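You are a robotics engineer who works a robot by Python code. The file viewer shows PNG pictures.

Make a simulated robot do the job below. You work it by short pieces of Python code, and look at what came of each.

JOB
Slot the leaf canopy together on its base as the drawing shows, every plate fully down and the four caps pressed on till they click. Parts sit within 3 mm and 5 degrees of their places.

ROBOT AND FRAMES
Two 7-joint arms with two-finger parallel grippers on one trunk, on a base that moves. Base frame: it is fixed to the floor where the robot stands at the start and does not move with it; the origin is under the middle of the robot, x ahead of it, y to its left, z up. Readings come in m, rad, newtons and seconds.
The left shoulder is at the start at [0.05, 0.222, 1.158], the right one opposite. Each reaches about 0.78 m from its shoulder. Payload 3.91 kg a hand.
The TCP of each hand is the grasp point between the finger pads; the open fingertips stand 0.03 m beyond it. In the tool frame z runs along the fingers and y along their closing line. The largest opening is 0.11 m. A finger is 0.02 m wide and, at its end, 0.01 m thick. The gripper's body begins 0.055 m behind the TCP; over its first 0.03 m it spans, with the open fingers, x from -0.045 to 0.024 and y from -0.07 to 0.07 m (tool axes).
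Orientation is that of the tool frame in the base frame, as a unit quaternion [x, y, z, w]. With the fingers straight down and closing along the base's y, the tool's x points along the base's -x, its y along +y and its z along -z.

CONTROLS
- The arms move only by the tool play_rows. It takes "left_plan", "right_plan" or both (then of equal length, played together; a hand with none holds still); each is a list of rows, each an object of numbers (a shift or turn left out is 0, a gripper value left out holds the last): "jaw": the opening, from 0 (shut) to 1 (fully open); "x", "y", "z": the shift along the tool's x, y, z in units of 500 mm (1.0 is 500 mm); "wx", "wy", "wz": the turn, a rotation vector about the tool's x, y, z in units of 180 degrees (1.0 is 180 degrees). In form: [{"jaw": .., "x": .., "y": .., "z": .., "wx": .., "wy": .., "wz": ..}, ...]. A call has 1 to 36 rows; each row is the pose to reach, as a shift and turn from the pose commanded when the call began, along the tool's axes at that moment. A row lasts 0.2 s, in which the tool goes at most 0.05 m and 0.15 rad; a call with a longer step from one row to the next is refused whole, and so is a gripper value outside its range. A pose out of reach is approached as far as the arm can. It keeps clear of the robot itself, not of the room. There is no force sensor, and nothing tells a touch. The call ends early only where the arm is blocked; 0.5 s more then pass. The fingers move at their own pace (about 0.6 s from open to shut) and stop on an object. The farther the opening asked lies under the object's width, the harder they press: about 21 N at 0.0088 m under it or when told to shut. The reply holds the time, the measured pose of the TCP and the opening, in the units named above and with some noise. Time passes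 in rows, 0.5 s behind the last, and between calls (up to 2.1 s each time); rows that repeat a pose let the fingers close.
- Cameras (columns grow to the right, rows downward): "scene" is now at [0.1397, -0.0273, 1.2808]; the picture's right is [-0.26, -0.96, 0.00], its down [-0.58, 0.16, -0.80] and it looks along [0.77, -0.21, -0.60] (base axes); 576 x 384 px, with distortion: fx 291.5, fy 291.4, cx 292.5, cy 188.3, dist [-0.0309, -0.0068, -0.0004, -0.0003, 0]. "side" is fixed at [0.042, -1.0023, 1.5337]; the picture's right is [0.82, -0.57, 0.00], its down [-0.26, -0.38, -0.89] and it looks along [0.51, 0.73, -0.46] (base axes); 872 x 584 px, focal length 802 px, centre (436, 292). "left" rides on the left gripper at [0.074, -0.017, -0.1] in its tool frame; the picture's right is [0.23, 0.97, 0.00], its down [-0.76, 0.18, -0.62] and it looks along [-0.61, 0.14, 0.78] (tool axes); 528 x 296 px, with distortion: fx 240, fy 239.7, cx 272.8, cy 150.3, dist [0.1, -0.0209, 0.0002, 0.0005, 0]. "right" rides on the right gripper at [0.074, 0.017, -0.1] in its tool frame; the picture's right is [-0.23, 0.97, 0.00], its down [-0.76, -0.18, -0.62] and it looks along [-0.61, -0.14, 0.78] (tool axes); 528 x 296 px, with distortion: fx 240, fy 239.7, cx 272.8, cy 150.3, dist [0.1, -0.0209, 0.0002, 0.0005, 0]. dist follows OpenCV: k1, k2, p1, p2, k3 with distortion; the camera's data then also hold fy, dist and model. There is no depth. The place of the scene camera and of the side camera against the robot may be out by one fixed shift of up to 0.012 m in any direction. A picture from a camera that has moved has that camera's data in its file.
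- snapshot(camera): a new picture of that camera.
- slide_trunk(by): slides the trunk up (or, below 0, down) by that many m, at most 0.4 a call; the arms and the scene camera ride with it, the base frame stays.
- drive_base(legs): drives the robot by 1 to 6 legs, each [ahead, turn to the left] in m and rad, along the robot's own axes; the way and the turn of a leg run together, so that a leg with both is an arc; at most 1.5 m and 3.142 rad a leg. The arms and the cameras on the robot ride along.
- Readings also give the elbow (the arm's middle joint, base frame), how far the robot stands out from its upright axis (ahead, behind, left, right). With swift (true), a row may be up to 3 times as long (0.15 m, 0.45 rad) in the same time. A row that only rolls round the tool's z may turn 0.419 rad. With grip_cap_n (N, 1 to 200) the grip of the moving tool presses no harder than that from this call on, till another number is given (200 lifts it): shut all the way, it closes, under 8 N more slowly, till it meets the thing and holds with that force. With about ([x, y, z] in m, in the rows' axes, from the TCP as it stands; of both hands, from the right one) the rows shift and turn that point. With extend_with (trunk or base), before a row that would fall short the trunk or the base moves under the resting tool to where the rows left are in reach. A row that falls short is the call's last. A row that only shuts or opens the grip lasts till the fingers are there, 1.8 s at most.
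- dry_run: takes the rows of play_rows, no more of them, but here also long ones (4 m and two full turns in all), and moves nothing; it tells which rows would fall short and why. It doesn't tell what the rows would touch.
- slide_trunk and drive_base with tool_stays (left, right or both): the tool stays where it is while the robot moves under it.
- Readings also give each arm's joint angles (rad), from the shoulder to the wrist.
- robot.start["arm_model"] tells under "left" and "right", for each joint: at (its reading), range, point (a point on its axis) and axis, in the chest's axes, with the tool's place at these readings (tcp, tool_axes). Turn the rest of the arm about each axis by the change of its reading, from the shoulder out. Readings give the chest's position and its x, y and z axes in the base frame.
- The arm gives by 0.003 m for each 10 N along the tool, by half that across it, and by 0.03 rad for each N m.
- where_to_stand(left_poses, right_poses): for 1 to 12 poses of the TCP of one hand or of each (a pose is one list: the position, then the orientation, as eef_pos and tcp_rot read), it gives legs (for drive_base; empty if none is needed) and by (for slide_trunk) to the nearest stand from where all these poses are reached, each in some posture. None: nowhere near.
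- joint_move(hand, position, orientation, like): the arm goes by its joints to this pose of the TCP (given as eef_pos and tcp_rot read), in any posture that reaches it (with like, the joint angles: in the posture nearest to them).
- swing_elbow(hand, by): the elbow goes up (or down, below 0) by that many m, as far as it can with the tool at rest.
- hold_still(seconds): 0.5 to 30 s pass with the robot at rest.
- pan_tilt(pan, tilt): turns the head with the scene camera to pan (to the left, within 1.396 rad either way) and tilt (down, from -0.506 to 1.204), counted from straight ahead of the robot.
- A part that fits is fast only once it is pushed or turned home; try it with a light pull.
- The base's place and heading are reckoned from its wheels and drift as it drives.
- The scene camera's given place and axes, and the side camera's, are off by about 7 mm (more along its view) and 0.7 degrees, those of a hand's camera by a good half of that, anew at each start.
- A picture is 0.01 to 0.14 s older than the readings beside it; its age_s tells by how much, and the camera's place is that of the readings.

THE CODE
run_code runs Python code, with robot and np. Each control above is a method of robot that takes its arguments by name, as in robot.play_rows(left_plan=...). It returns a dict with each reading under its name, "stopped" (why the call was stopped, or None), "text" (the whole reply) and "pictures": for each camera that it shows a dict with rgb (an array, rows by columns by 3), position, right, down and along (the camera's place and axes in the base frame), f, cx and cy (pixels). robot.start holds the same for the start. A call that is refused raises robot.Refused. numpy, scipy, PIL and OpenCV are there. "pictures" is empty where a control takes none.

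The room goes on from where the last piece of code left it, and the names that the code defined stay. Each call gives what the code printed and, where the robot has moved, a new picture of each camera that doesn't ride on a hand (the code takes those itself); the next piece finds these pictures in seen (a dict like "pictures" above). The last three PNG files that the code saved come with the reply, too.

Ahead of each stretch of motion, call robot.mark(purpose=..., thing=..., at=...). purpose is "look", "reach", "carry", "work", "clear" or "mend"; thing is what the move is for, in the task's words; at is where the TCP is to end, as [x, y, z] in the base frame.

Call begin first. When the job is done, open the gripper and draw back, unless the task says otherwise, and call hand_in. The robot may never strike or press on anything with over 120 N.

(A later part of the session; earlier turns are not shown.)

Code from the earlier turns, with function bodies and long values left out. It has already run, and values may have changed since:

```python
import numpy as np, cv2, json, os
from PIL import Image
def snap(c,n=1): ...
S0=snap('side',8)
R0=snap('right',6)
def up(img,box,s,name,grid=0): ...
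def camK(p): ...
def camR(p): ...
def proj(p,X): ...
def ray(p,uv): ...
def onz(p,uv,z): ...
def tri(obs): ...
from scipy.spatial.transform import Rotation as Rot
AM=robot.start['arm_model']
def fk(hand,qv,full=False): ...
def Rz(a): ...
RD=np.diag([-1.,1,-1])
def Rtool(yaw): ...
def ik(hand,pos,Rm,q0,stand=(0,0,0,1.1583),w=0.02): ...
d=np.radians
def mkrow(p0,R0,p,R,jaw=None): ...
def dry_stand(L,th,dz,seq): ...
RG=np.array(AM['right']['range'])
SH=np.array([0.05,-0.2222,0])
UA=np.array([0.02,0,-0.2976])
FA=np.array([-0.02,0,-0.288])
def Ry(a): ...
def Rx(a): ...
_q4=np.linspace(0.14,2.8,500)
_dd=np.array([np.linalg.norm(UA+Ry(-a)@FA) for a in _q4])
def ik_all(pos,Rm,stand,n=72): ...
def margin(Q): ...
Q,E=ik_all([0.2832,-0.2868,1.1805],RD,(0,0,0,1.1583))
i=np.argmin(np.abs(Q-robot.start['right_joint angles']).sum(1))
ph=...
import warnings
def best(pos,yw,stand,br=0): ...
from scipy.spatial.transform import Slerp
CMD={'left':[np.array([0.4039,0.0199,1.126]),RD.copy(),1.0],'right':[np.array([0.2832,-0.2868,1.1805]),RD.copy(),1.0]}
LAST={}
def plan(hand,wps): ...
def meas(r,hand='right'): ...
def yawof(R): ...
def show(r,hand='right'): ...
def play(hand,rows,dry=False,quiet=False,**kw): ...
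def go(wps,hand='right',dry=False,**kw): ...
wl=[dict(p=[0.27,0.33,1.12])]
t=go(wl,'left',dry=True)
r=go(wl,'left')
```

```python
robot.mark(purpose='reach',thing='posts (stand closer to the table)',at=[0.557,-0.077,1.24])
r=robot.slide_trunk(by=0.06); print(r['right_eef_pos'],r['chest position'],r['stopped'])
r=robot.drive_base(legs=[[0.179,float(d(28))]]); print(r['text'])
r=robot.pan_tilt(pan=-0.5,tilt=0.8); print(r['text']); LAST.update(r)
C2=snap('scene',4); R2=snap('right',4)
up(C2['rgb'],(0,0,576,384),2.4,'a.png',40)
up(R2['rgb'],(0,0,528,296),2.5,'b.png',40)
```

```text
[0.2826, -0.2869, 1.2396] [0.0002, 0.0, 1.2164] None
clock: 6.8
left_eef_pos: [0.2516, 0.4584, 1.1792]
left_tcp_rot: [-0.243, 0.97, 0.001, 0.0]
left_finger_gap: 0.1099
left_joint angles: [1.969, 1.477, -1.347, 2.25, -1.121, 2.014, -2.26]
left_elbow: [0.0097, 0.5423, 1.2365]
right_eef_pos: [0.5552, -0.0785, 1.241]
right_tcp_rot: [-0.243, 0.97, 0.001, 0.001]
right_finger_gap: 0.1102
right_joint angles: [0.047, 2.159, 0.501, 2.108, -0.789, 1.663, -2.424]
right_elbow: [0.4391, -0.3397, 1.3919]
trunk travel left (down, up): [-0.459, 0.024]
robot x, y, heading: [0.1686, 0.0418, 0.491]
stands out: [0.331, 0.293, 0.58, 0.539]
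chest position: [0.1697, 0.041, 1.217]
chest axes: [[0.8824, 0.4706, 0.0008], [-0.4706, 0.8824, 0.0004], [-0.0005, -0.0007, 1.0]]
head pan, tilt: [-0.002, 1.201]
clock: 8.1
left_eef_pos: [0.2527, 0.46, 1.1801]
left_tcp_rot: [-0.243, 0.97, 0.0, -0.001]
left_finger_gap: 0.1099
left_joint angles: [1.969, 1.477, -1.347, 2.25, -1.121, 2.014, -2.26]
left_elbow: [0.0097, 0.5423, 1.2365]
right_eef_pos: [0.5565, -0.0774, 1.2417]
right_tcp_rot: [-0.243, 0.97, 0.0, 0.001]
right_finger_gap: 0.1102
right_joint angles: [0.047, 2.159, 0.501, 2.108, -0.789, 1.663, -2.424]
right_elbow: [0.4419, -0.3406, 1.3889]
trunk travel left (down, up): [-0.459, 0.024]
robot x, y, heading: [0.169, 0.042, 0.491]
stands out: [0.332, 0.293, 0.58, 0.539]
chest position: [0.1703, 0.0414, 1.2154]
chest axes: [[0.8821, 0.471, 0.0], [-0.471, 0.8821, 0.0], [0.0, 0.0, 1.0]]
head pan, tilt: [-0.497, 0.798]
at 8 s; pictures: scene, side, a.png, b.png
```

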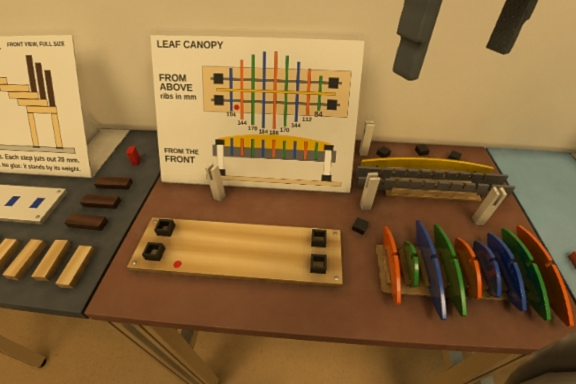

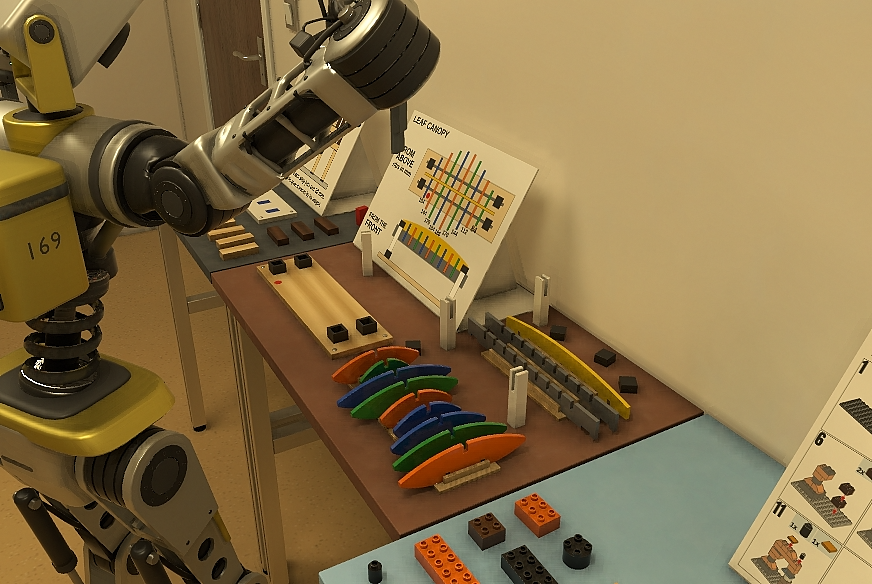

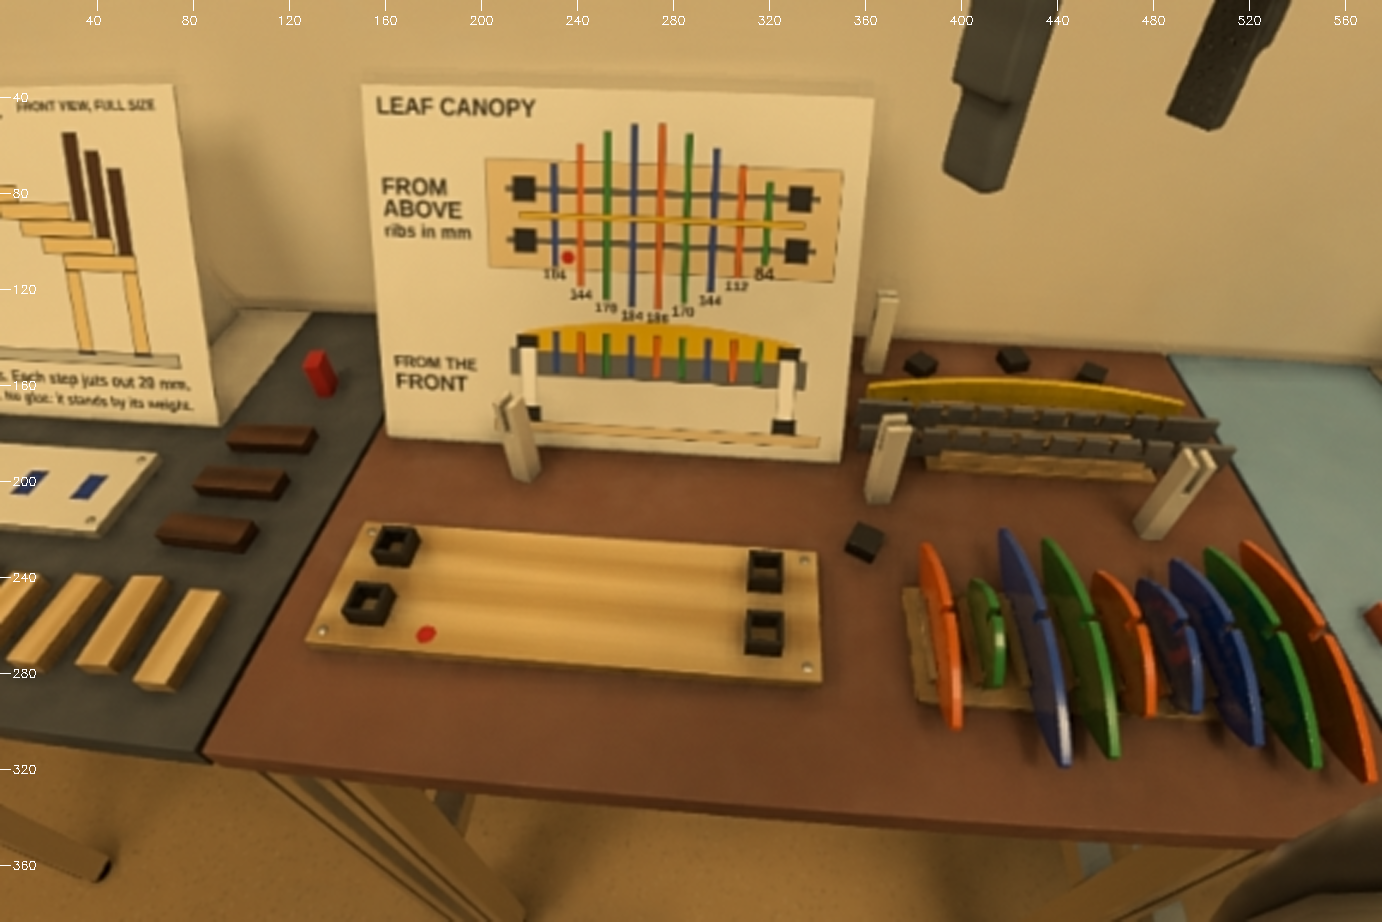

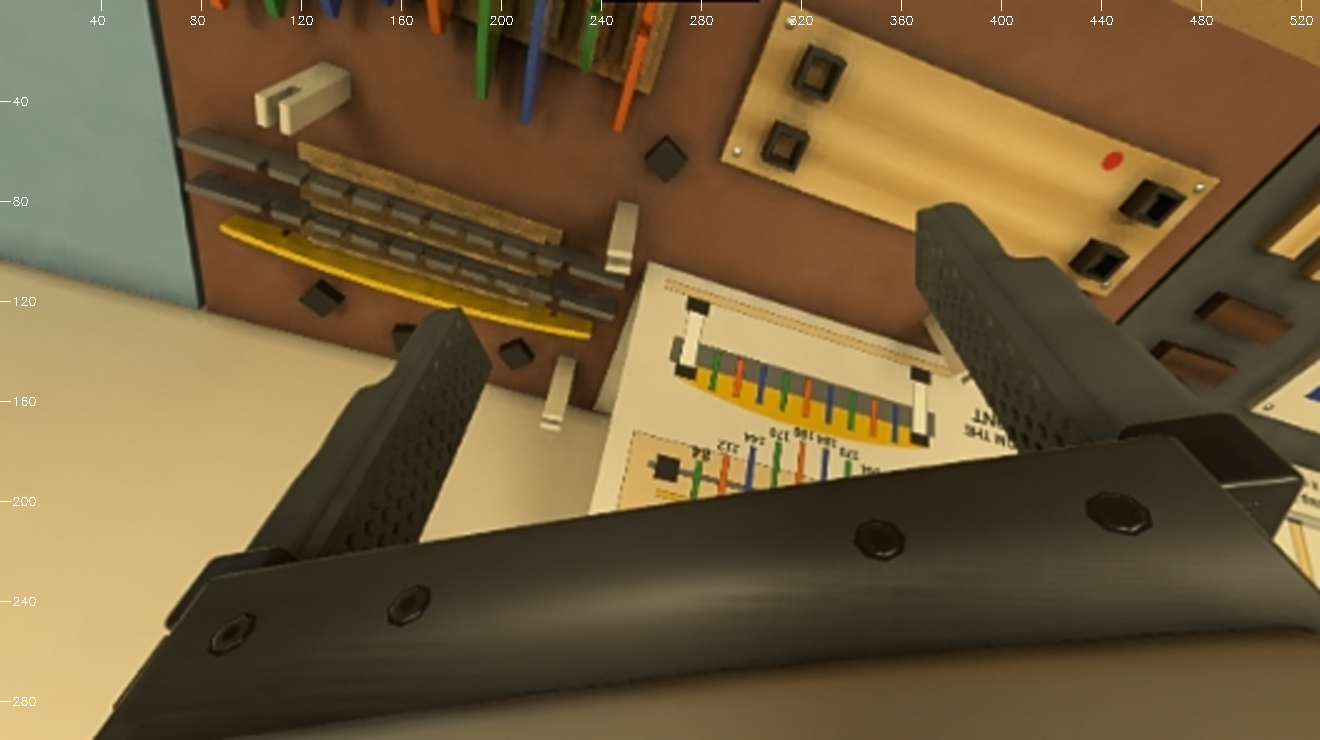

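```python
C2=snap('scene',10); S1=snap('side',8)
def rectify(p,corners,W,H):
    K,D=camK(p)
    und=cv2.undistortPoints(np.array(corners,float).reshape(-1,1,2),K,D).reshape(-1,2)
    Hm=cv2.getPerspectiveTransform(np.float32([[0,0],[W,0],[W,H],[0,H]]),np.float32(und))
    g=np.stack(np.meshgrid(np.arange(W),np.arange(H)),-1).reshape(-1,1,2).astype(np.float32)
    n=cv2.perspectiveTransform(g,Hm).reshape(-1,2)
    X=np.c_[n,np.ones(len(n))]@camR(p)+p['position']
    uv=proj(p,X).reshape(H,W,2).astype(np.float32)
    return cv2.remap(p['rgb'],uv[...,0],uv[...,1],cv2.INTER_CUBIC)
im=rectify(C2,[(150.3,35),(363.7,40.6),(349.3,191.3),(160.7,181)],1260,990)
Image.fromarray(im).save('a.png')
im=rectify(S0,[(414,109.3),(537,168.6),(455.8,330.5),(352.3,241.8)],1260,990)
Image.fromarray(im).save('b.png')
up(C2['rgb'],(340,110,576,330),5.5,'c.png',20)
```

```text
at 8 s; pictures: a.png, b.png, c.png
```

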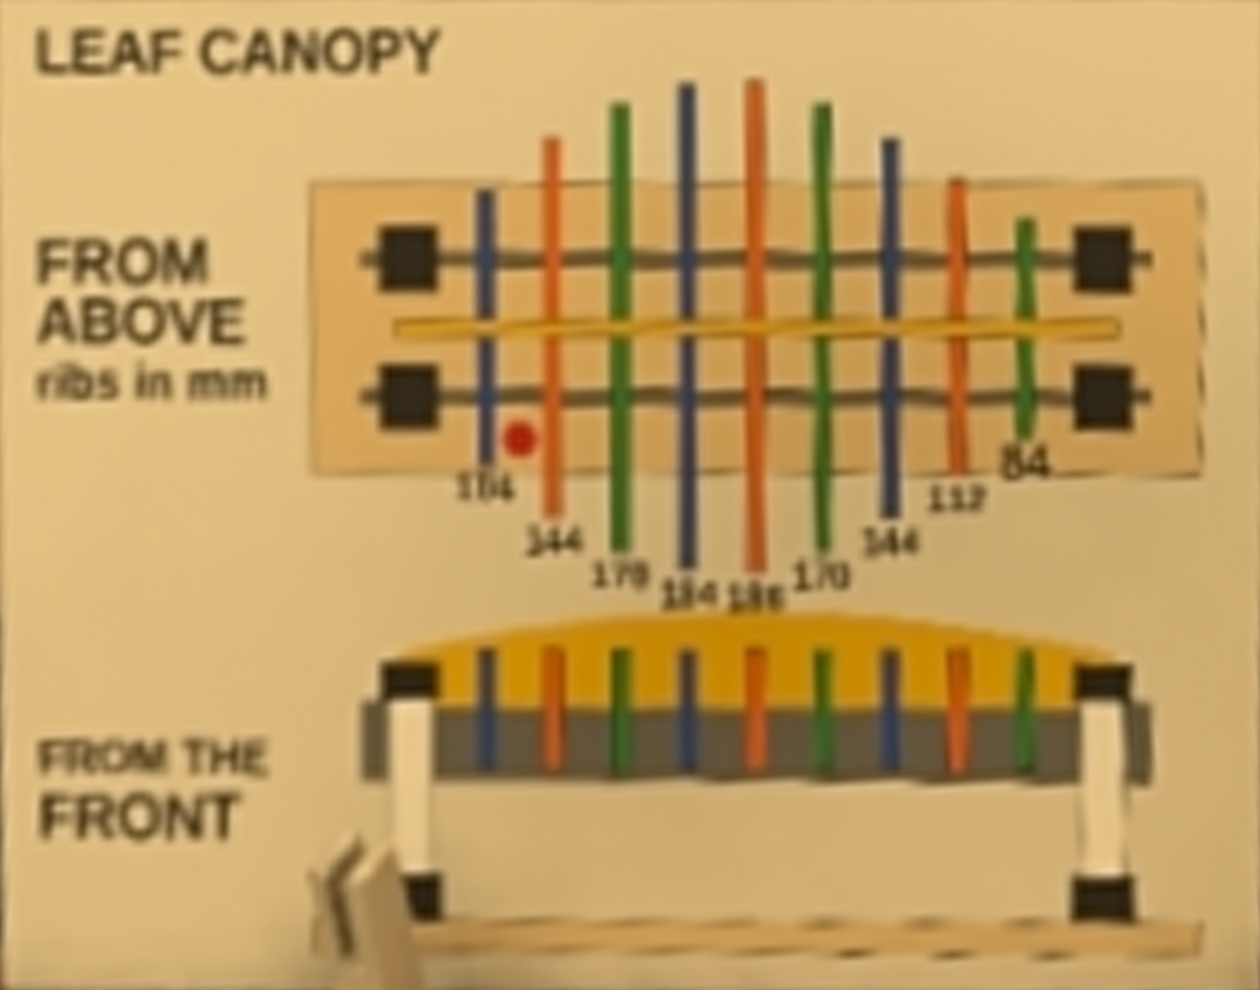

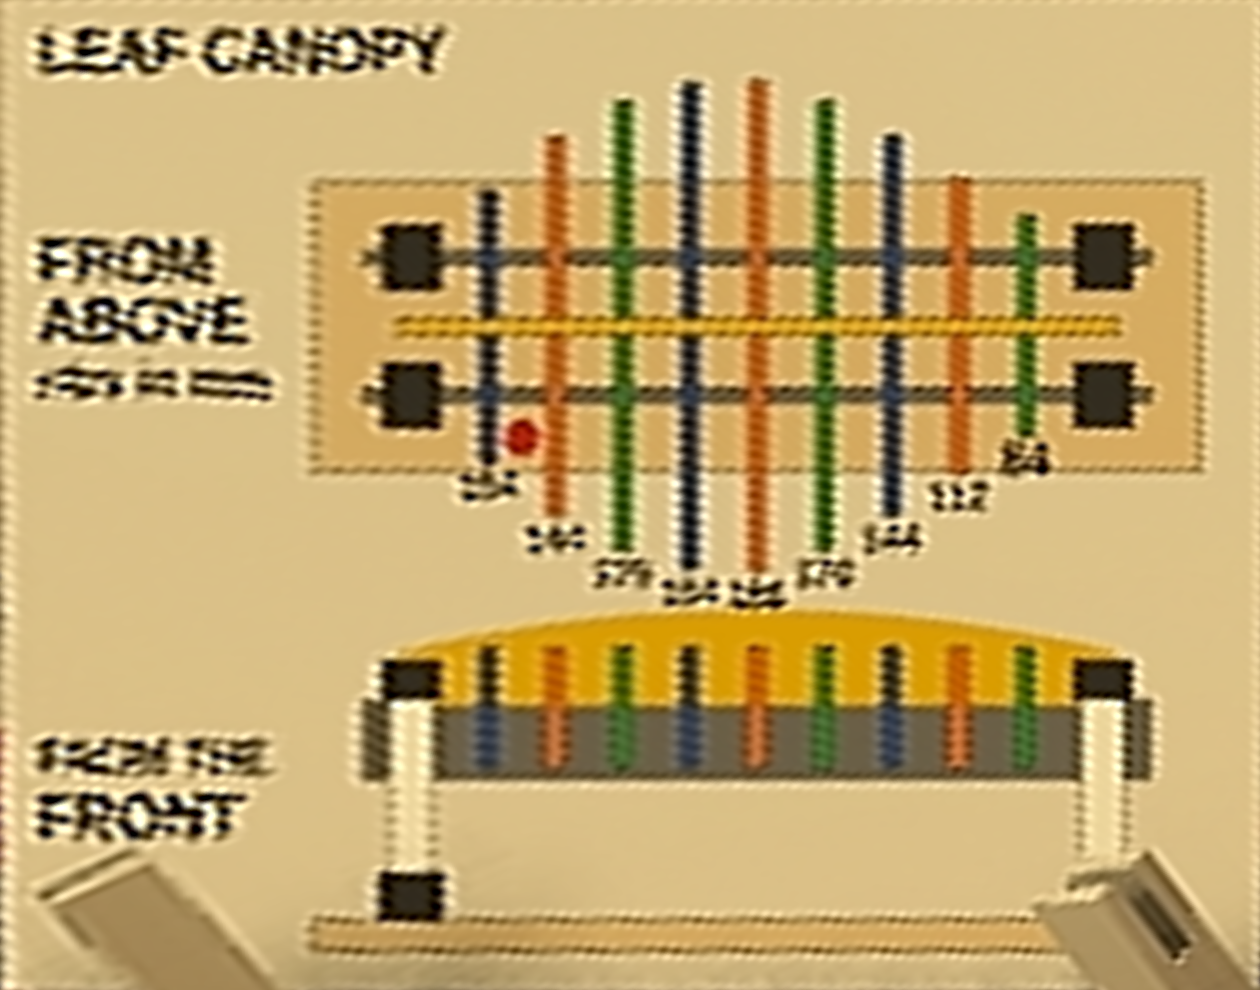

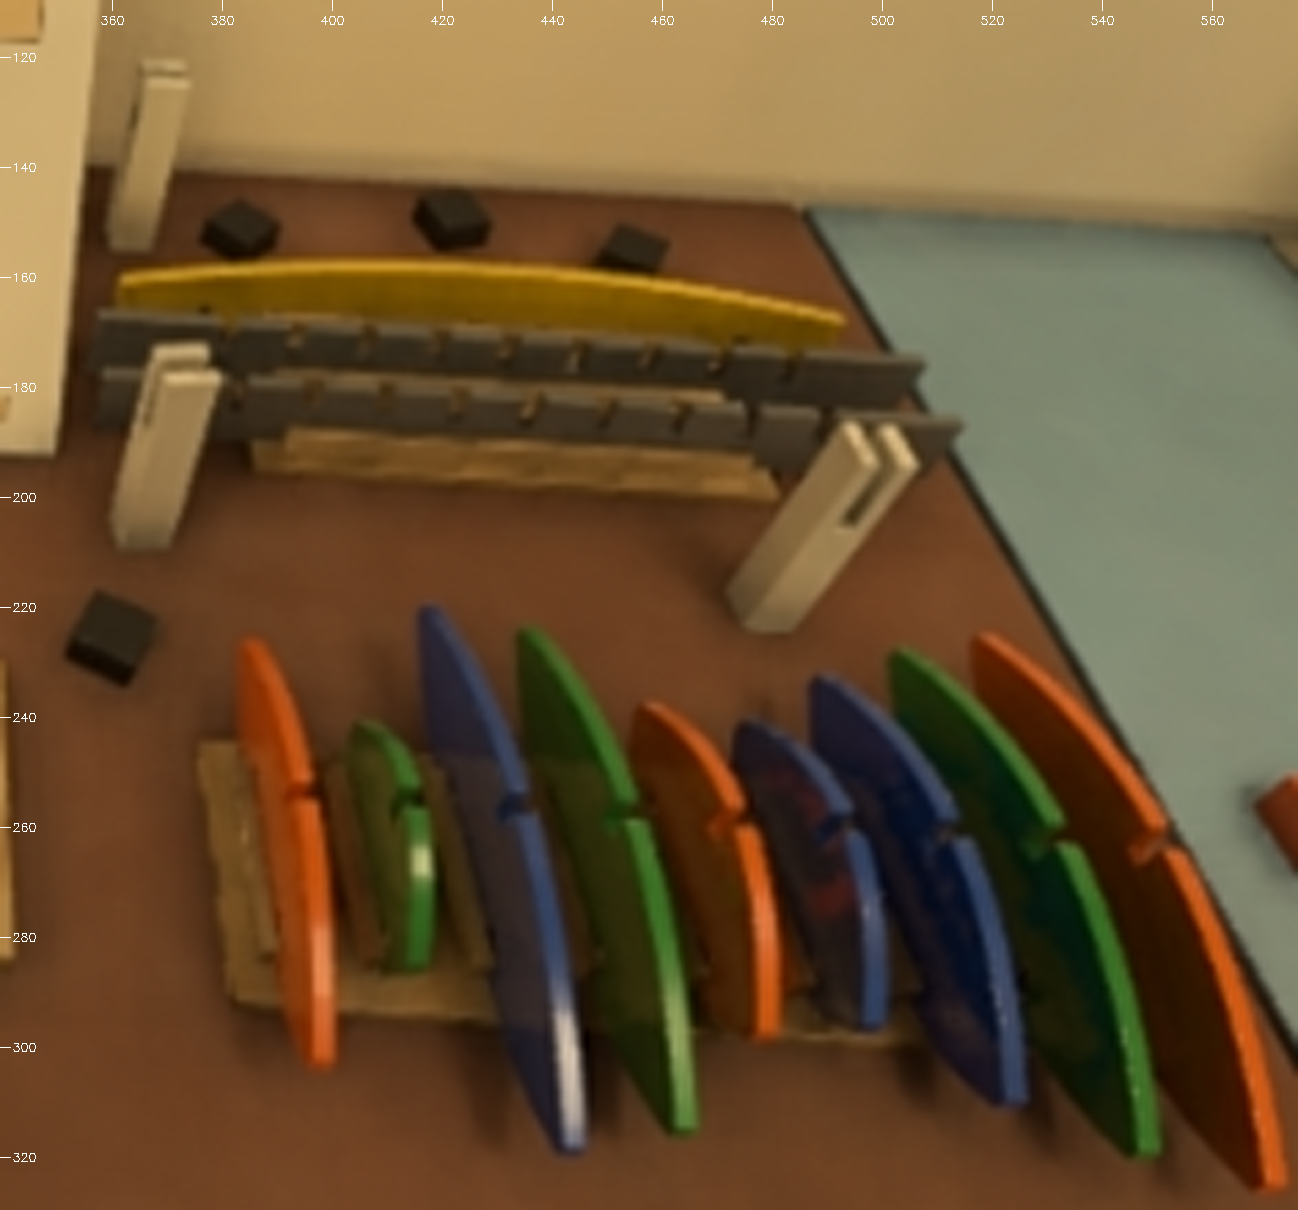

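```python
R2=snap('right',8)
up(R2['rgb'],(270,0,510,130),6,'a.png',20)
up(R2['rgb'],(60,0,290,190),6,'b.png',20)
up(C2['rgb'],(115,150,355,295),6,'c.png',20)
```

```text
at 8 s; pictures: a.png, b.png, c.png
```

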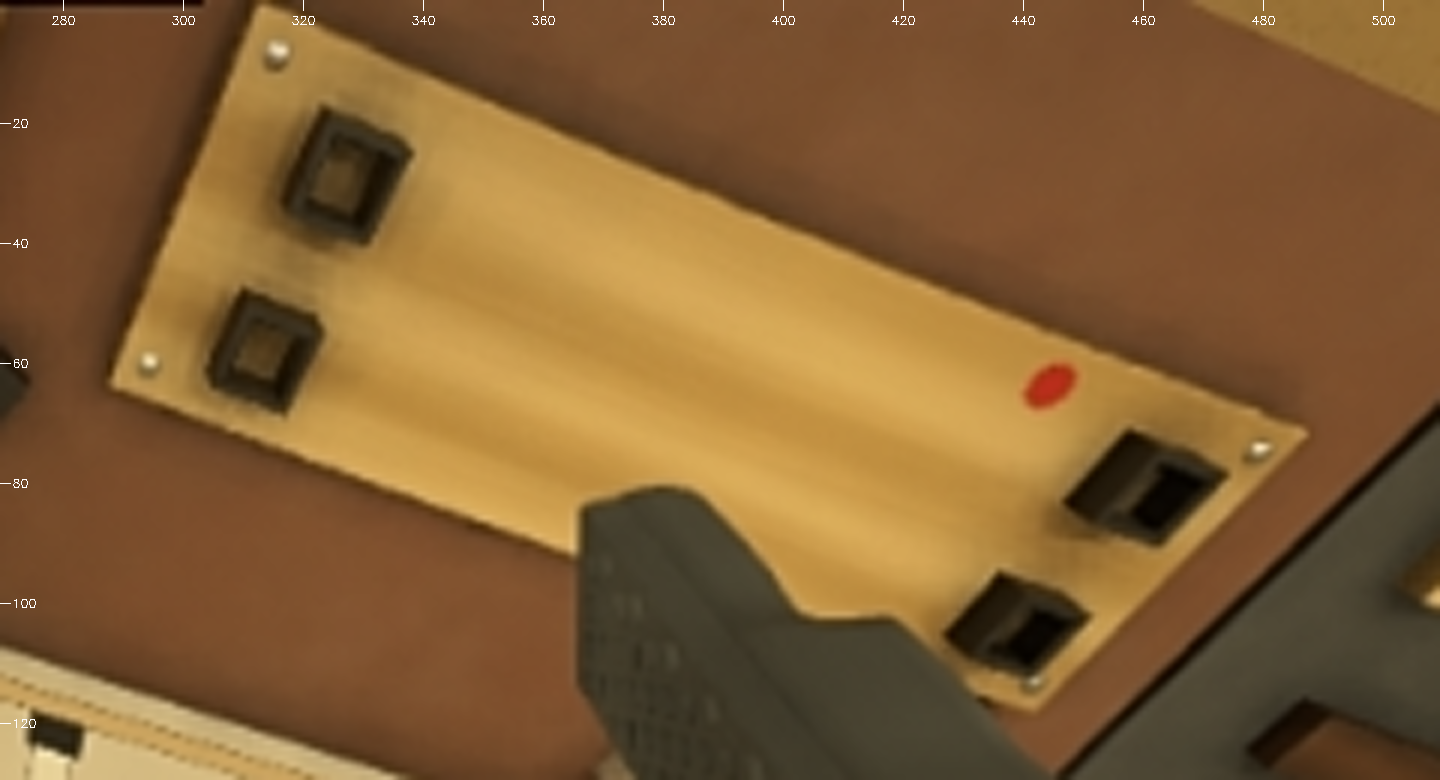

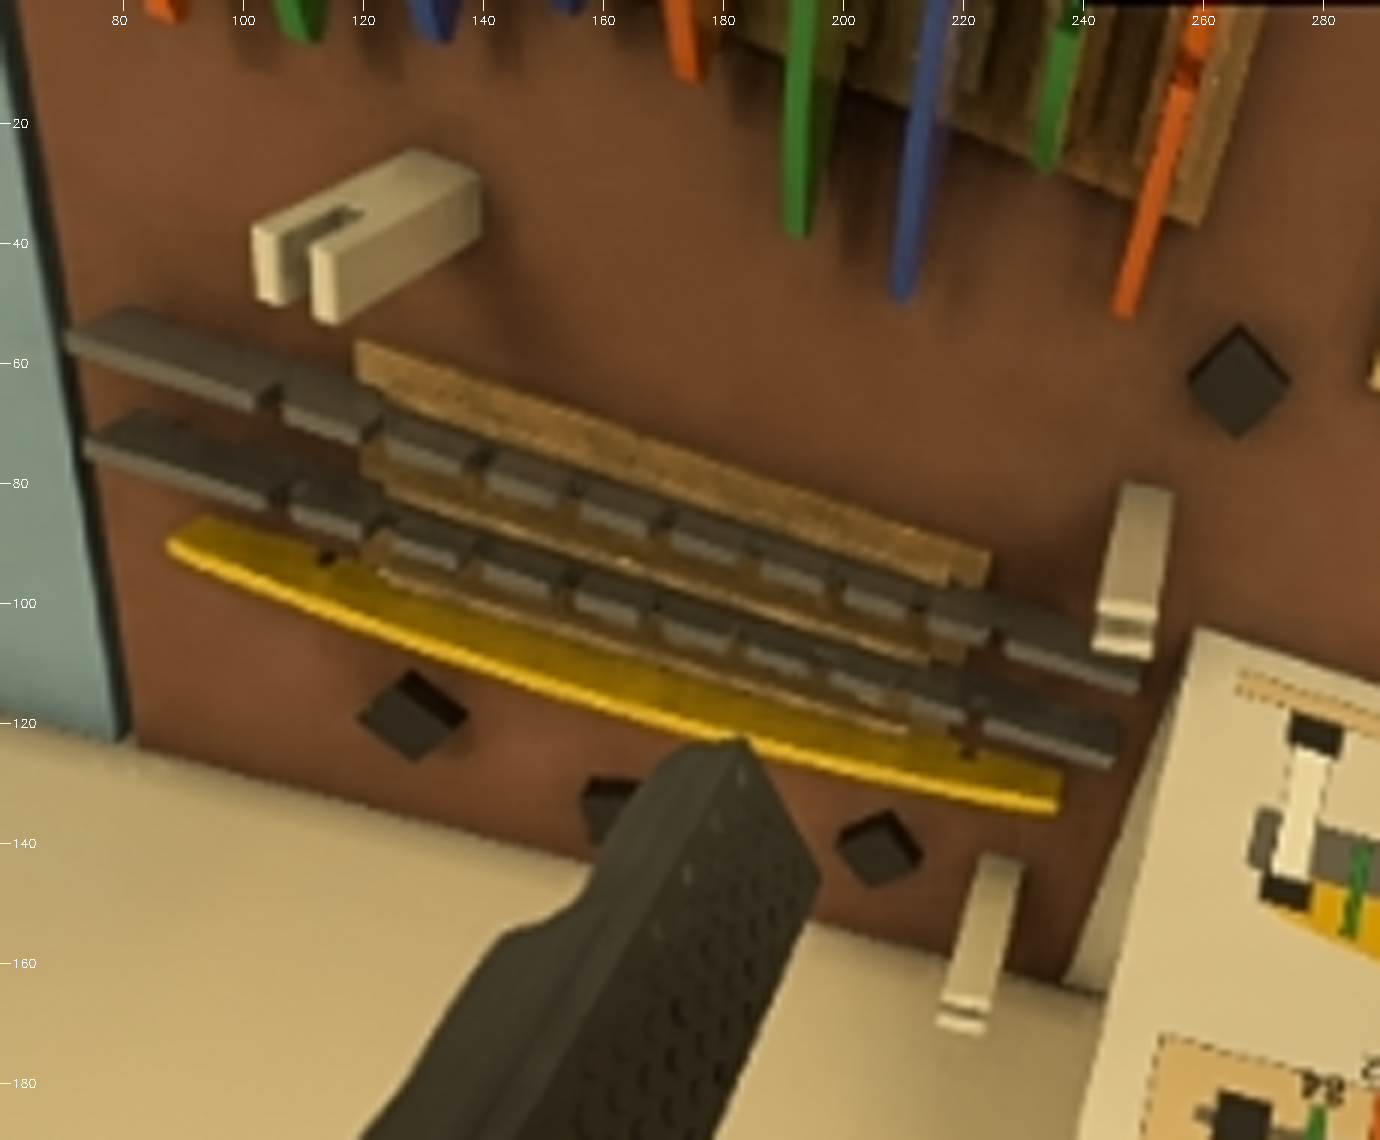

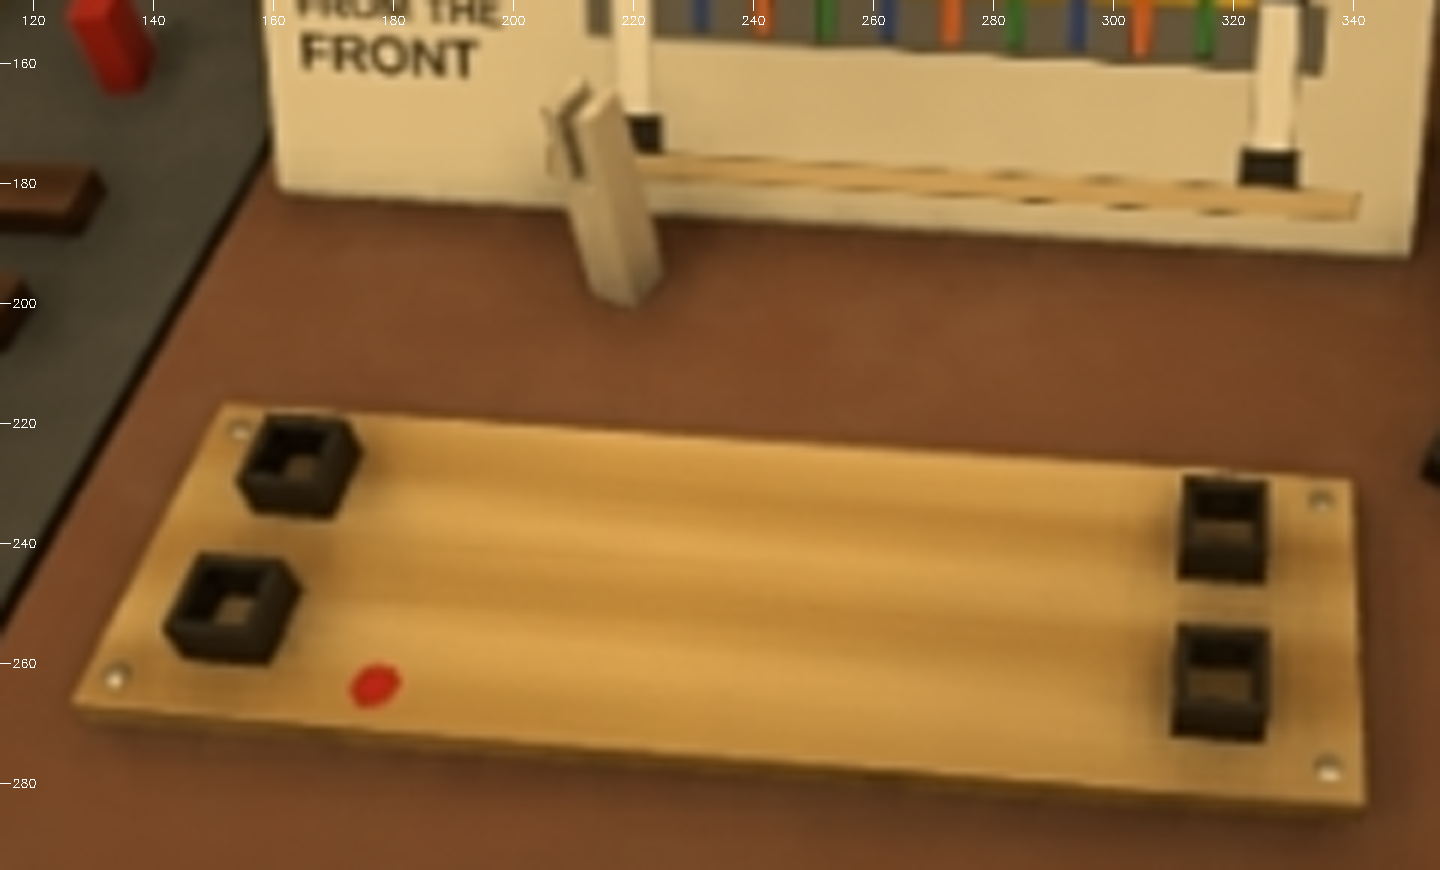

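```python
src=r'''
from scipy.ndimage import map_coordinates, gaussian_filter
G={}; PR={}
def par(n,v,s):
    G[n]=float(v); PR[n]=(float(v),float(s))
class Rec(dict):
    def __init__(s,b): s.b=b; s.used=set()
    def __getitem__(s,k): s.used.add(k); return s.b[k]
def rv(w):
    w=np.asarray(w,float); return cv2.Rodrigues(w)[0]
def g3(g,n): return np.array([g[n+'x'],g[n+'y'],g[n+'z']])
def par3(n,s,v=(0,0,0)):
    s=np.broadcast_to(s,3)
    for i,c in enumerate('xyz'): par(n+c,v[i],s[i])
V={}; OBJ={}; BLK={}
# nominal hand-camera mount (tool frame)
def addview(name,p,cam,stand,objs=(),gap=None,sp=0.0005,sr=0.002):
    v=dict(p=p,cam=cam,stand=stand,objs=list(objs),gap=gap,Rn=camR(p),pn=np.array(p['position'],float))
    v['K'],v['D']=camK(p)
    v['im']=gaussian_filter(p['fl'].astype(np.float32),(0.5,0.5,0))
    par3(name+'.t',sp); par3(name+'.r',sr); V[name]=v
def viewT(g,name):
    v=V[name]; Rn=v['Rn']; pn=v['pn']
    piv=pn+Rn.T@MOUNT_t if v['cam']=='right' else pn
    dR=rv(g3(g,name+'.r')); dt=piv+g3(g,name+'.t')-dR@piv
    s=v['stand']
    if s is not None:
        S=Rz(g[s+'.h']); c=np.array([0.6,0,0]); dt=S@(dt-c)+c+np.array([g[s+'.x'],g[s+'.y'],0]); dR=S@dR
    return dR,dt
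def vcam(g,name):
    v=V[name]; dR,dt=viewT(g,name); c=v['cam']
    Rc=rv(g3(g,c+'.r'))@v['Rn']; pc=v['pn']+v['Rn'].T@g3(g,c+'.t')
    return Rc@dR.T,dR@pc+dt
def vtool(g,name,nominal=False):
    v=V[name]; R=v['Rn'].T@MOUNT_R; p=v['pn']+v['Rn'].T@MOUNT_t
    if nominal: return R,p
    dR,dt=viewT(g,name); return dR@R,dR@p+dt
def vproj(g,name,X):
    v=V[name]; Rc,pc=vcam(g,name); Xc=(X-pc)@Rc.T; z=np.maximum(Xc[:,2],1e-3)
    x=Xc[:,0]/z; y=Xc[:,1]/z; r2=np.minimum(x*x+y*y,3.0); k1,k2,p1,p2,k3=v['D']; c=v['cam']
    f=1+k1*r2+k2*r2**2
    xd=x*f+2*p1*x*y+p2*(r2+2*x*x); yd=y*f+p1*(r2+2*y*y)+2*p2*x*y; K=v['K']; s=1+g[c+'.f']
    return np.c_[K[0,0]*s*xd+K[0,2]+g[c+'.cx'],K[1,1]*s*yd+K[1,2]+g[c+'.cy']]
def vp(name):
    p=dict(V[name]['p']); Rc,pc=vcam(G,name); c=V[name]['cam']
    p.update(position=pc,right=Rc[0],down=Rc[1],along=Rc[2],cx=p['cx']+G[c+'.cx'],cy=p['cy']+G[c+'.cy'],fy=p.get('fy',p['f'])*(1+G[c+'.f']),f=p['f']*(1+G[c+'.f'])); return p
# prism: (R,t,poly(u,w),h): vertex = t+R@[u,+-h,w]
def verts(pr):
    R,t,P,h=pr; P=np.asarray(P,float); n=len(P)
    L=np.r_[np.c_[P[:,0],np.full(n,-h),P[:,1]],np.c_[P[:,0],np.full(n,h),P[:,1]]]
    return L@R.T+t
def pedges(pr):
    P=np.asarray(pr[2],float); n=len(P); e=[(i,(i+1)%n) for i in range(n)]+[(n+i,n+(i+1)%n) for i in range(n)]
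    for i in range(n):
        a=P[i]-P[i-1]; b=P[(i+1)%n]-P[i]
        if a@b<0.9*np.linalg.norm(a)*np.linalg.norm(b): e.append((i,n+i))
    return e
def inpoly(Q,P):
    A=P[None];B=np.roll(P,-1,0)[None];q=Q[:,None]
    with np.errstate(all='ignore'):
        c=((A[...,1]>q[...,1])!=(B[...,1]>q[...,1]))&(q[...,0]<(B[...,0]-A[...,0])*(q[...,1]-A[...,1])/(B[...,1]-A[...,1])+A[...,0])
    return c.sum(1)%2==1
def hits(pr,X,c,eps=0.0006):
    R,t,P,h=pr; P=np.asarray(P,float); a=(X-t)@R; b=(c-t)@R; D=b-a; L=np.linalg.norm(D,axis=1); D=D/L[:,None]
    dv=np.where(np.abs(D[:,1])<1e-9,1e-9,D[:,1]); hh=h-2e-5
    t0=(-hh-a[:,1])/dv; t1=(hh-a[:,1])/dv; lo=np.maximum(np.minimum(t0,t1),eps); hi=np.minimum(np.maximum(t0,t1),L)
    out=np.zeros(len(X),bool); ok=np.where(hi>lo)[0]
    if len(ok)==0: return out
    p=(a+D*lo[:,None])[ok][:,[0,2]]; q=(a+D*hi[:,None])[ok][:,[0,2]]
    A=P[None];E=(np.roll(P,-1,0)-P)[None]; r=(q-p)[:,None]; w=A-p[:,None]
    den=r[...,0]*E[...,1]-r[...,1]*E[...,0]
    with np.errstate(all='ignore'):
        s=(w[...,0]*E[...,1]-w[...,1]*E[...,0])/den; u=(w[...,0]*r[...,1]-w[...,1]*r[...,0])/den
    out[ok]=((s>0)&(s<1)&(u>0)&(u<1)).any(1)|inpoly(p,P)
    return out
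def box(R,t,x0,x1,h,z0,z1): return (R,t,[(x0,z0),(x1,z0),(x1,z1),(x0,z1)],h)
def gripper_prisms(R,p,gap):
    out=[]
    for s in (-1,1):
        out.append(box(R,p+R@[0,s*(gap/2+0.0055),0],-0.0125,0.0125,0.0058,0.0,0.032))
        out.append(box(R,p+R@[0,s*(gap/2+0.011),0],-0.0145,0.0145,0.0112,-0.06,0.006))
    out.append(box(R,p,-0.045,0.029,0.08,-0.09,-0.052))
    return out
def getobj(g,o,vn): return OBJ[o](g,vn)
def occluders(vn):
    v=V[vn]; prs=[]
    for o in v['objs']: prs+=getobj(G,o,vn)['prisms']
    if v['cam']=='right': prs+=gripper_prisms(*vtool(G,vn),v['gap'])
    prs+=v.get('extra',[])
    return prs
def obj_edges(ob):
    Vs=[];E=[];n=0
    for i,pr in enumerate(ob['prisms']):
        w=verts(pr)
        if not ob.get('noedges'): E+=[(a+n,b+n) for a,b in pedges(pr)]
        Vs.append(w); n+=len(w)
    for a,b in ob.get('lines',[]): Vs.append(np.array([a,b])); E.append((n,n+1)); n+=2
    return np.vstack(Vs),np.array(E)
def obj_verts(ob):
    Vs=[verts(pr) for pr in ob['prisms']]+[np.array([a,b]) for a,b in ob.get('lines',[])]
    return np.vstack(Vs)
def samples(vn,o,step=3.0,occ=None,end=1.8):
    ob=getobj(G,o,vn); W,E=obj_edges(ob); uv=vproj(G,vn,W); Rc,pc=vcam(G,vn); H,Wd=V[vn]['im'].shape[:2]
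    a=[];b=[];f=[]
    for i,j in E:
        L=min(np.linalg.norm(uv[i]-uv[j]),900)
        if L<2*end+0.3: continue
        n=max(1,int((L-2*end)/step+1)); ff=(end+(L-2*end)*(np.arange(n)+.5)/n)/L
        a+=[i]*n;b+=[j]*n;f+=list(ff)
    if not a: return None
    a=np.array(a);b=np.array(b);f=np.array(f); X=W[a]*(1-f[:,None])+W[b]*f[:,None]
    u=vproj(G,vn,X); Xc=(X-pc)@Rc.T
    ok=(Xc[:,2]>0.02)&((Xc[:,0]**2+Xc[:,1]**2)<2.5*Xc[:,2]**2)&(u[:,0]>3)&(u[:,0]<Wd-4)&(u[:,1]>4)&(u[:,1]<H-4)
    for m in V[vn].get('masks',[]): ok&=~inpoly(u,np.array(m,float))
    a,b,f,X,u=a[ok],b[ok],f[ok],X[ok],u[ok]
    if len(a)==0: return None
    ok=np.ones(len(a),bool)
    for pr in (occ or occluders(vn)): ok&=~hits(pr,X,pc)
    a,b,f,X,u=a[ok],b[ok],f[ok],X[ok],u[ok]
    if len(a)==0: return None
    e=W[b]-W[a]; e/=np.linalg.norm(e,axis=1,keepdims=True); T=vproj(G,vn,X+e*2e-4)-u; T/=np.linalg.norm(T,axis=1,keepdims=True)+1e-12
    return dict(a=a,b=b,f=f,u=u,T=T,X=X)
def measure(vn,objs=None,rad=2.5,step=3.0,gmin=2.5,sep=2.0):
    v=V[vn]; occ=occluders(vn); objs=objs or v['objs']; im=v['im']
    for o in objs:
        if getobj(G,o,vn).get('nofit'): continue
        S=samples(vn,o,step,occ); BLK.pop((vn,o),None)
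        if S is None: continue
        u,T=S['u'],S['T']; N=np.c_[-T[:,1],T[:,0]]
        # nearest parallel edge of the same object limits the search
        Dn=samples(vn,o,1.0,occ,end=0.2); dd=Dn['u'][None]-u[:,None]
        dn=(dd*N[:,None]).sum(2); dt=(dd*T[:,None]).sum(2)
        other=((Dn['a'][None]!=S['a'][:,None])|(Dn['b'][None]!=S['b'][:,None]))&(np.abs(dt)<0.8)&(np.abs(T@Dn['T'].T)>0.85)&(np.abs(dn)>0.35)
        dpos=np.where(other&(dn>0),dn,99).min(1); dneg=np.where(other&(dn<0),-dn,99).min(1)
        off=np.arange(-rad-.5,rad+.51,0.25); tt=np.array([-1.,0,1.])
        Pp=u[:,None,None]+N[:,None,None]*off[None,:,None,None]+T[:,None,None]*tt[None,None,:,None]
        if 'cf' not in v:
            from scipy.ndimage import spline_filter
            v['cf']=[spline_filter(im[...,c],3,output=np.float32) for c in range(3)]
        I=np.stack([map_coordinates(v['cf'][c],[Pp[...,1],Pp[...,0]],order=3,prefilter=False,mode='nearest') for c in range(3)],-1).mean(2)
        g=np.linalg.norm(I[:,2:]-I[:,:-2],axis=2)/0.5/np.sqrt(3); o2=off[1:-1]
        pk=np.zeros_like(g,bool); pk[:,1:-1]=(g[:,1:-1]>=g[:,:-2])&(g[:,1:-1]>g[:,2:])
        pk&=(o2[None]<dpos[:,None]*.55)&(o2[None]>-dneg[:,None]*.55)
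        sc=np.where(pk,g*np.exp(-(o2[None]/rad)**2),0); k=np.clip(sc.argmax(1),1,len(o2)-2); ii=np.arange(len(k))
        gm=g[ii,k]; den=g[ii,k-1]-2*gm+g[ii,k+1]; dl=o2[k]+0.25*0.5*(g[ii,k-1]-g[ii,k+1])/np.where(den<-1e-6,den,-1)
        ok=(sc.max(1)>0)&(gm>gmin)&(np.minimum(dpos,dneg)>sep)
        if ok.sum()==0: continue
        sig=np.sqrt(0.3**2+(2.5/np.maximum(gm,1))**2)*v.get('ws',1.0)
        BLK[(vn,o)]=dict(kind='e',vn=vn,o=o,a=S['a'][ok],b=S['b'][ok],f=S['f'][ok],q=(u+N*dl[:,None])[ok],N=N[ok],sig=sig[ok])
def bres(g,B):
    if B['kind']=='e':
        W=obj_verts(getobj(g,B['o'],B['vn'])); X=W[B['a']]*(1-B['f'][:,None])+W[B['b']]*B['f'][:,None]
        return ((vproj(g,B['vn'],X)-B['q'])*B['N']).sum(1)/B['sig']
    if B['kind']=='p':
        return (vproj(g,B['vn'],np.atleast_2d(B['fn'](g)))[0]-B['q'])/B['sig']
    return np.atleast_1d(B['fn'](g))
def solve(keys=None,free=None,it=3,verbose=False):
    Bs=[BLK[k] for k in (keys if keys is not None else BLK) if k in BLK]; used=[]
    for B in Bs:
        r=Rec(G); bres(r,B); used.append([n for n in r.used if PR[n][1]>0 and (free is None or free(n))])
    names=sorted(set(sum(used,[]))); ix={n:i for i,n in enumerate(names)}
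    sg=np.array([PR[n][1] for n in names]); mu=np.array([PR[n][0] for n in names])
    for _ in range(it):
        x=np.array([G[n] for n in names]); Hh=np.diag(1/sg**2); bb=-(x-mu)/sg**2
        for B,us in zip(Bs,used):
            if not us: continue
            r0=bres(G,B); J=np.empty((len(r0),len(us)))
            for j,n in enumerate(us):
                G[n]+=1e-6; J[:,j]=(bres(G,B)-r0)/1e-6; G[n]-=1e-6
            w=1/(1+(r0/(1.5 if B['kind']=='e' else 4))**2)
            if B['kind']=='e': w=w*B.get('w',min(1.0,(60/len(r0))**0.5))
            id=[ix[n] for n in us]; Hh[np.ix_(id,id)]+=J.T@(J*w[:,None]); bb[id]-=J.T@(r0*w)
        dx=np.linalg.solve(Hh*np.outer(sg,sg),bb*sg)*sg
        for n,e in zip(names,dx): G[n]+=e
    Cv=np.linalg.inv(Hh*np.outer(sg,sg))*np.outer(sg,sg)
    global SD; SD=dict(zip(names,np.sqrt(np.diag(Cv))))
def pp(*pre):
    for q in pre:
        print('  '.join(f"{n}={(np.degrees(G[n]) if isang(n) else G[n]*1000):.2f}"+(f"({(np.degrees(SD[n]) if isang(n) else SD[n]*1000):.2f})" if n in SD else '') for n in G if n.startswith(q)))
def isang(n): return n.endswith(('.h','.rx','.ry','.rz'))
def rms(vn=None):
    print('  '.join(f"{k[0]}/{k[1]}:{len(B['sig'])}:{np.median(np.abs(bres(G,B)*B['sig'])):.2f}" for k,B in BLK.items() if B['kind']=='e' and (vn is None or k[0]==vn)))
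def overlay(vn,box_,s,name=None,objs=None,dots=True,gain=1.0):
    v=V[vn]; x0,y0,x1,y1=box_
    im=np.ascontiguousarray(cv2.resize(np.clip(255*(v['p']['fl'][y0:y1,x0:x1]/255)**(1/gain),0,255).astype(np.uint8),None,fx=s,fy=s,interpolation=cv2.INTER_CUBIC)); occ=occluders(vn)
    f=lambda u:(int(round(((u[0]-x0+.5)*s-.5)*8)),int(round(((u[1]-y0+.5)*s-.5)*8)))
    for o in (objs if objs is not None else v['objs']):
        S=samples(vn,o,1.0,occ,end=0.05)
        if S is None: continue
        for u,T in zip(S['u'],S['T']): cv2.line(im,f(u-T*.3),f(u+T*.3),(0,255,255),1,cv2.LINE_AA,3)
        if dots and (vn,o) in BLK:
            for q in BLK[(vn,o)]['q']: cv2.circle(im,f(q),10,(255,0,255),-1,cv2.LINE_AA,3)
    for x in range((x0//20+1)*20,x1,20): cv2.putText(im,'|'+str(x),(int((x-x0+.5)*s)-2,12),0,0.4,(255,255,255),1)
    for y in range((y0//20+1)*20,y1,20): cv2.putText(im,'-'+str(y),(0,int((y-y0+.5)*s)+4),0,0.4,(255,255,255),1)
    if name: Image.fromarray(im).save(name)
    return im
def addpt(name,obs,sig=0.6):
    X,_=tri([(vp(vn),q) for vn,q in obs]); par3('P'+name+'.',0.05,X)
    for vn,q in obs: BLK[(vn,'P'+name)]=dict(kind='p',vn=vn,q=np.array(q,float),sig=sig,fn=lambda g,n=name:g3(g,'P'+n+'.'))
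'''
exec(src)
# nominal mount from the start reading: tool pose vs camera pose
def mount_from(p,tp,tR):
    Rn=camR(p); return Rn@tR, Rn@(np.array(tp)-p['position'])
print(mount_from(R0,[0.2832,-0.2868,1.1805],RD)); print(mount_from(R2,*meas(LAST)))
for p,(tp,tR) in [(R0,([0.2832,-0.2868,1.1805],RD)),(R2,meas(LAST))]:
    print('cam in tool',tR.T@(p['position']-np.array(tp)),'\n',camR(p)@tR)
o=np.array([0.074,0.017,-0.1]); print(-o/np.linalg.norm(o))
```

```text
(array([[-0.2248,  0.9744,  0.0002],
       [-0.7621, -0.1757, -0.6232],
       [-0.6072, -0.1403,  0.7821]]), array([ 0.0007, -0.0042,  0.1261]))
(array([[-0.2276,  0.9738, -0.0013],
       [-0.7625, -0.179 , -0.6217],
       [-0.6057, -0.1405,  0.7832]]), array([ 0.0008, -0.0022,  0.1244]))
cam in tool [ 0.0735  0.0163 -0.1013] 
 [[-0.2248  0.9744  0.0002]
 [-0.7621 -0.1757 -0.6232]
 [-0.6072 -0.1403  0.7821]]
cam in tool [ 0.0739  0.0163 -0.0988] 
 [[-0.2276  0.9738 -0.0013]
 [-0.7625 -0.179  -0.6217]
 [-0.6057 -0.1405  0.7832]]
[-0.5894 -0.1354  0.7964]
at 8 s; pictures: none, as the robot has not moved
```

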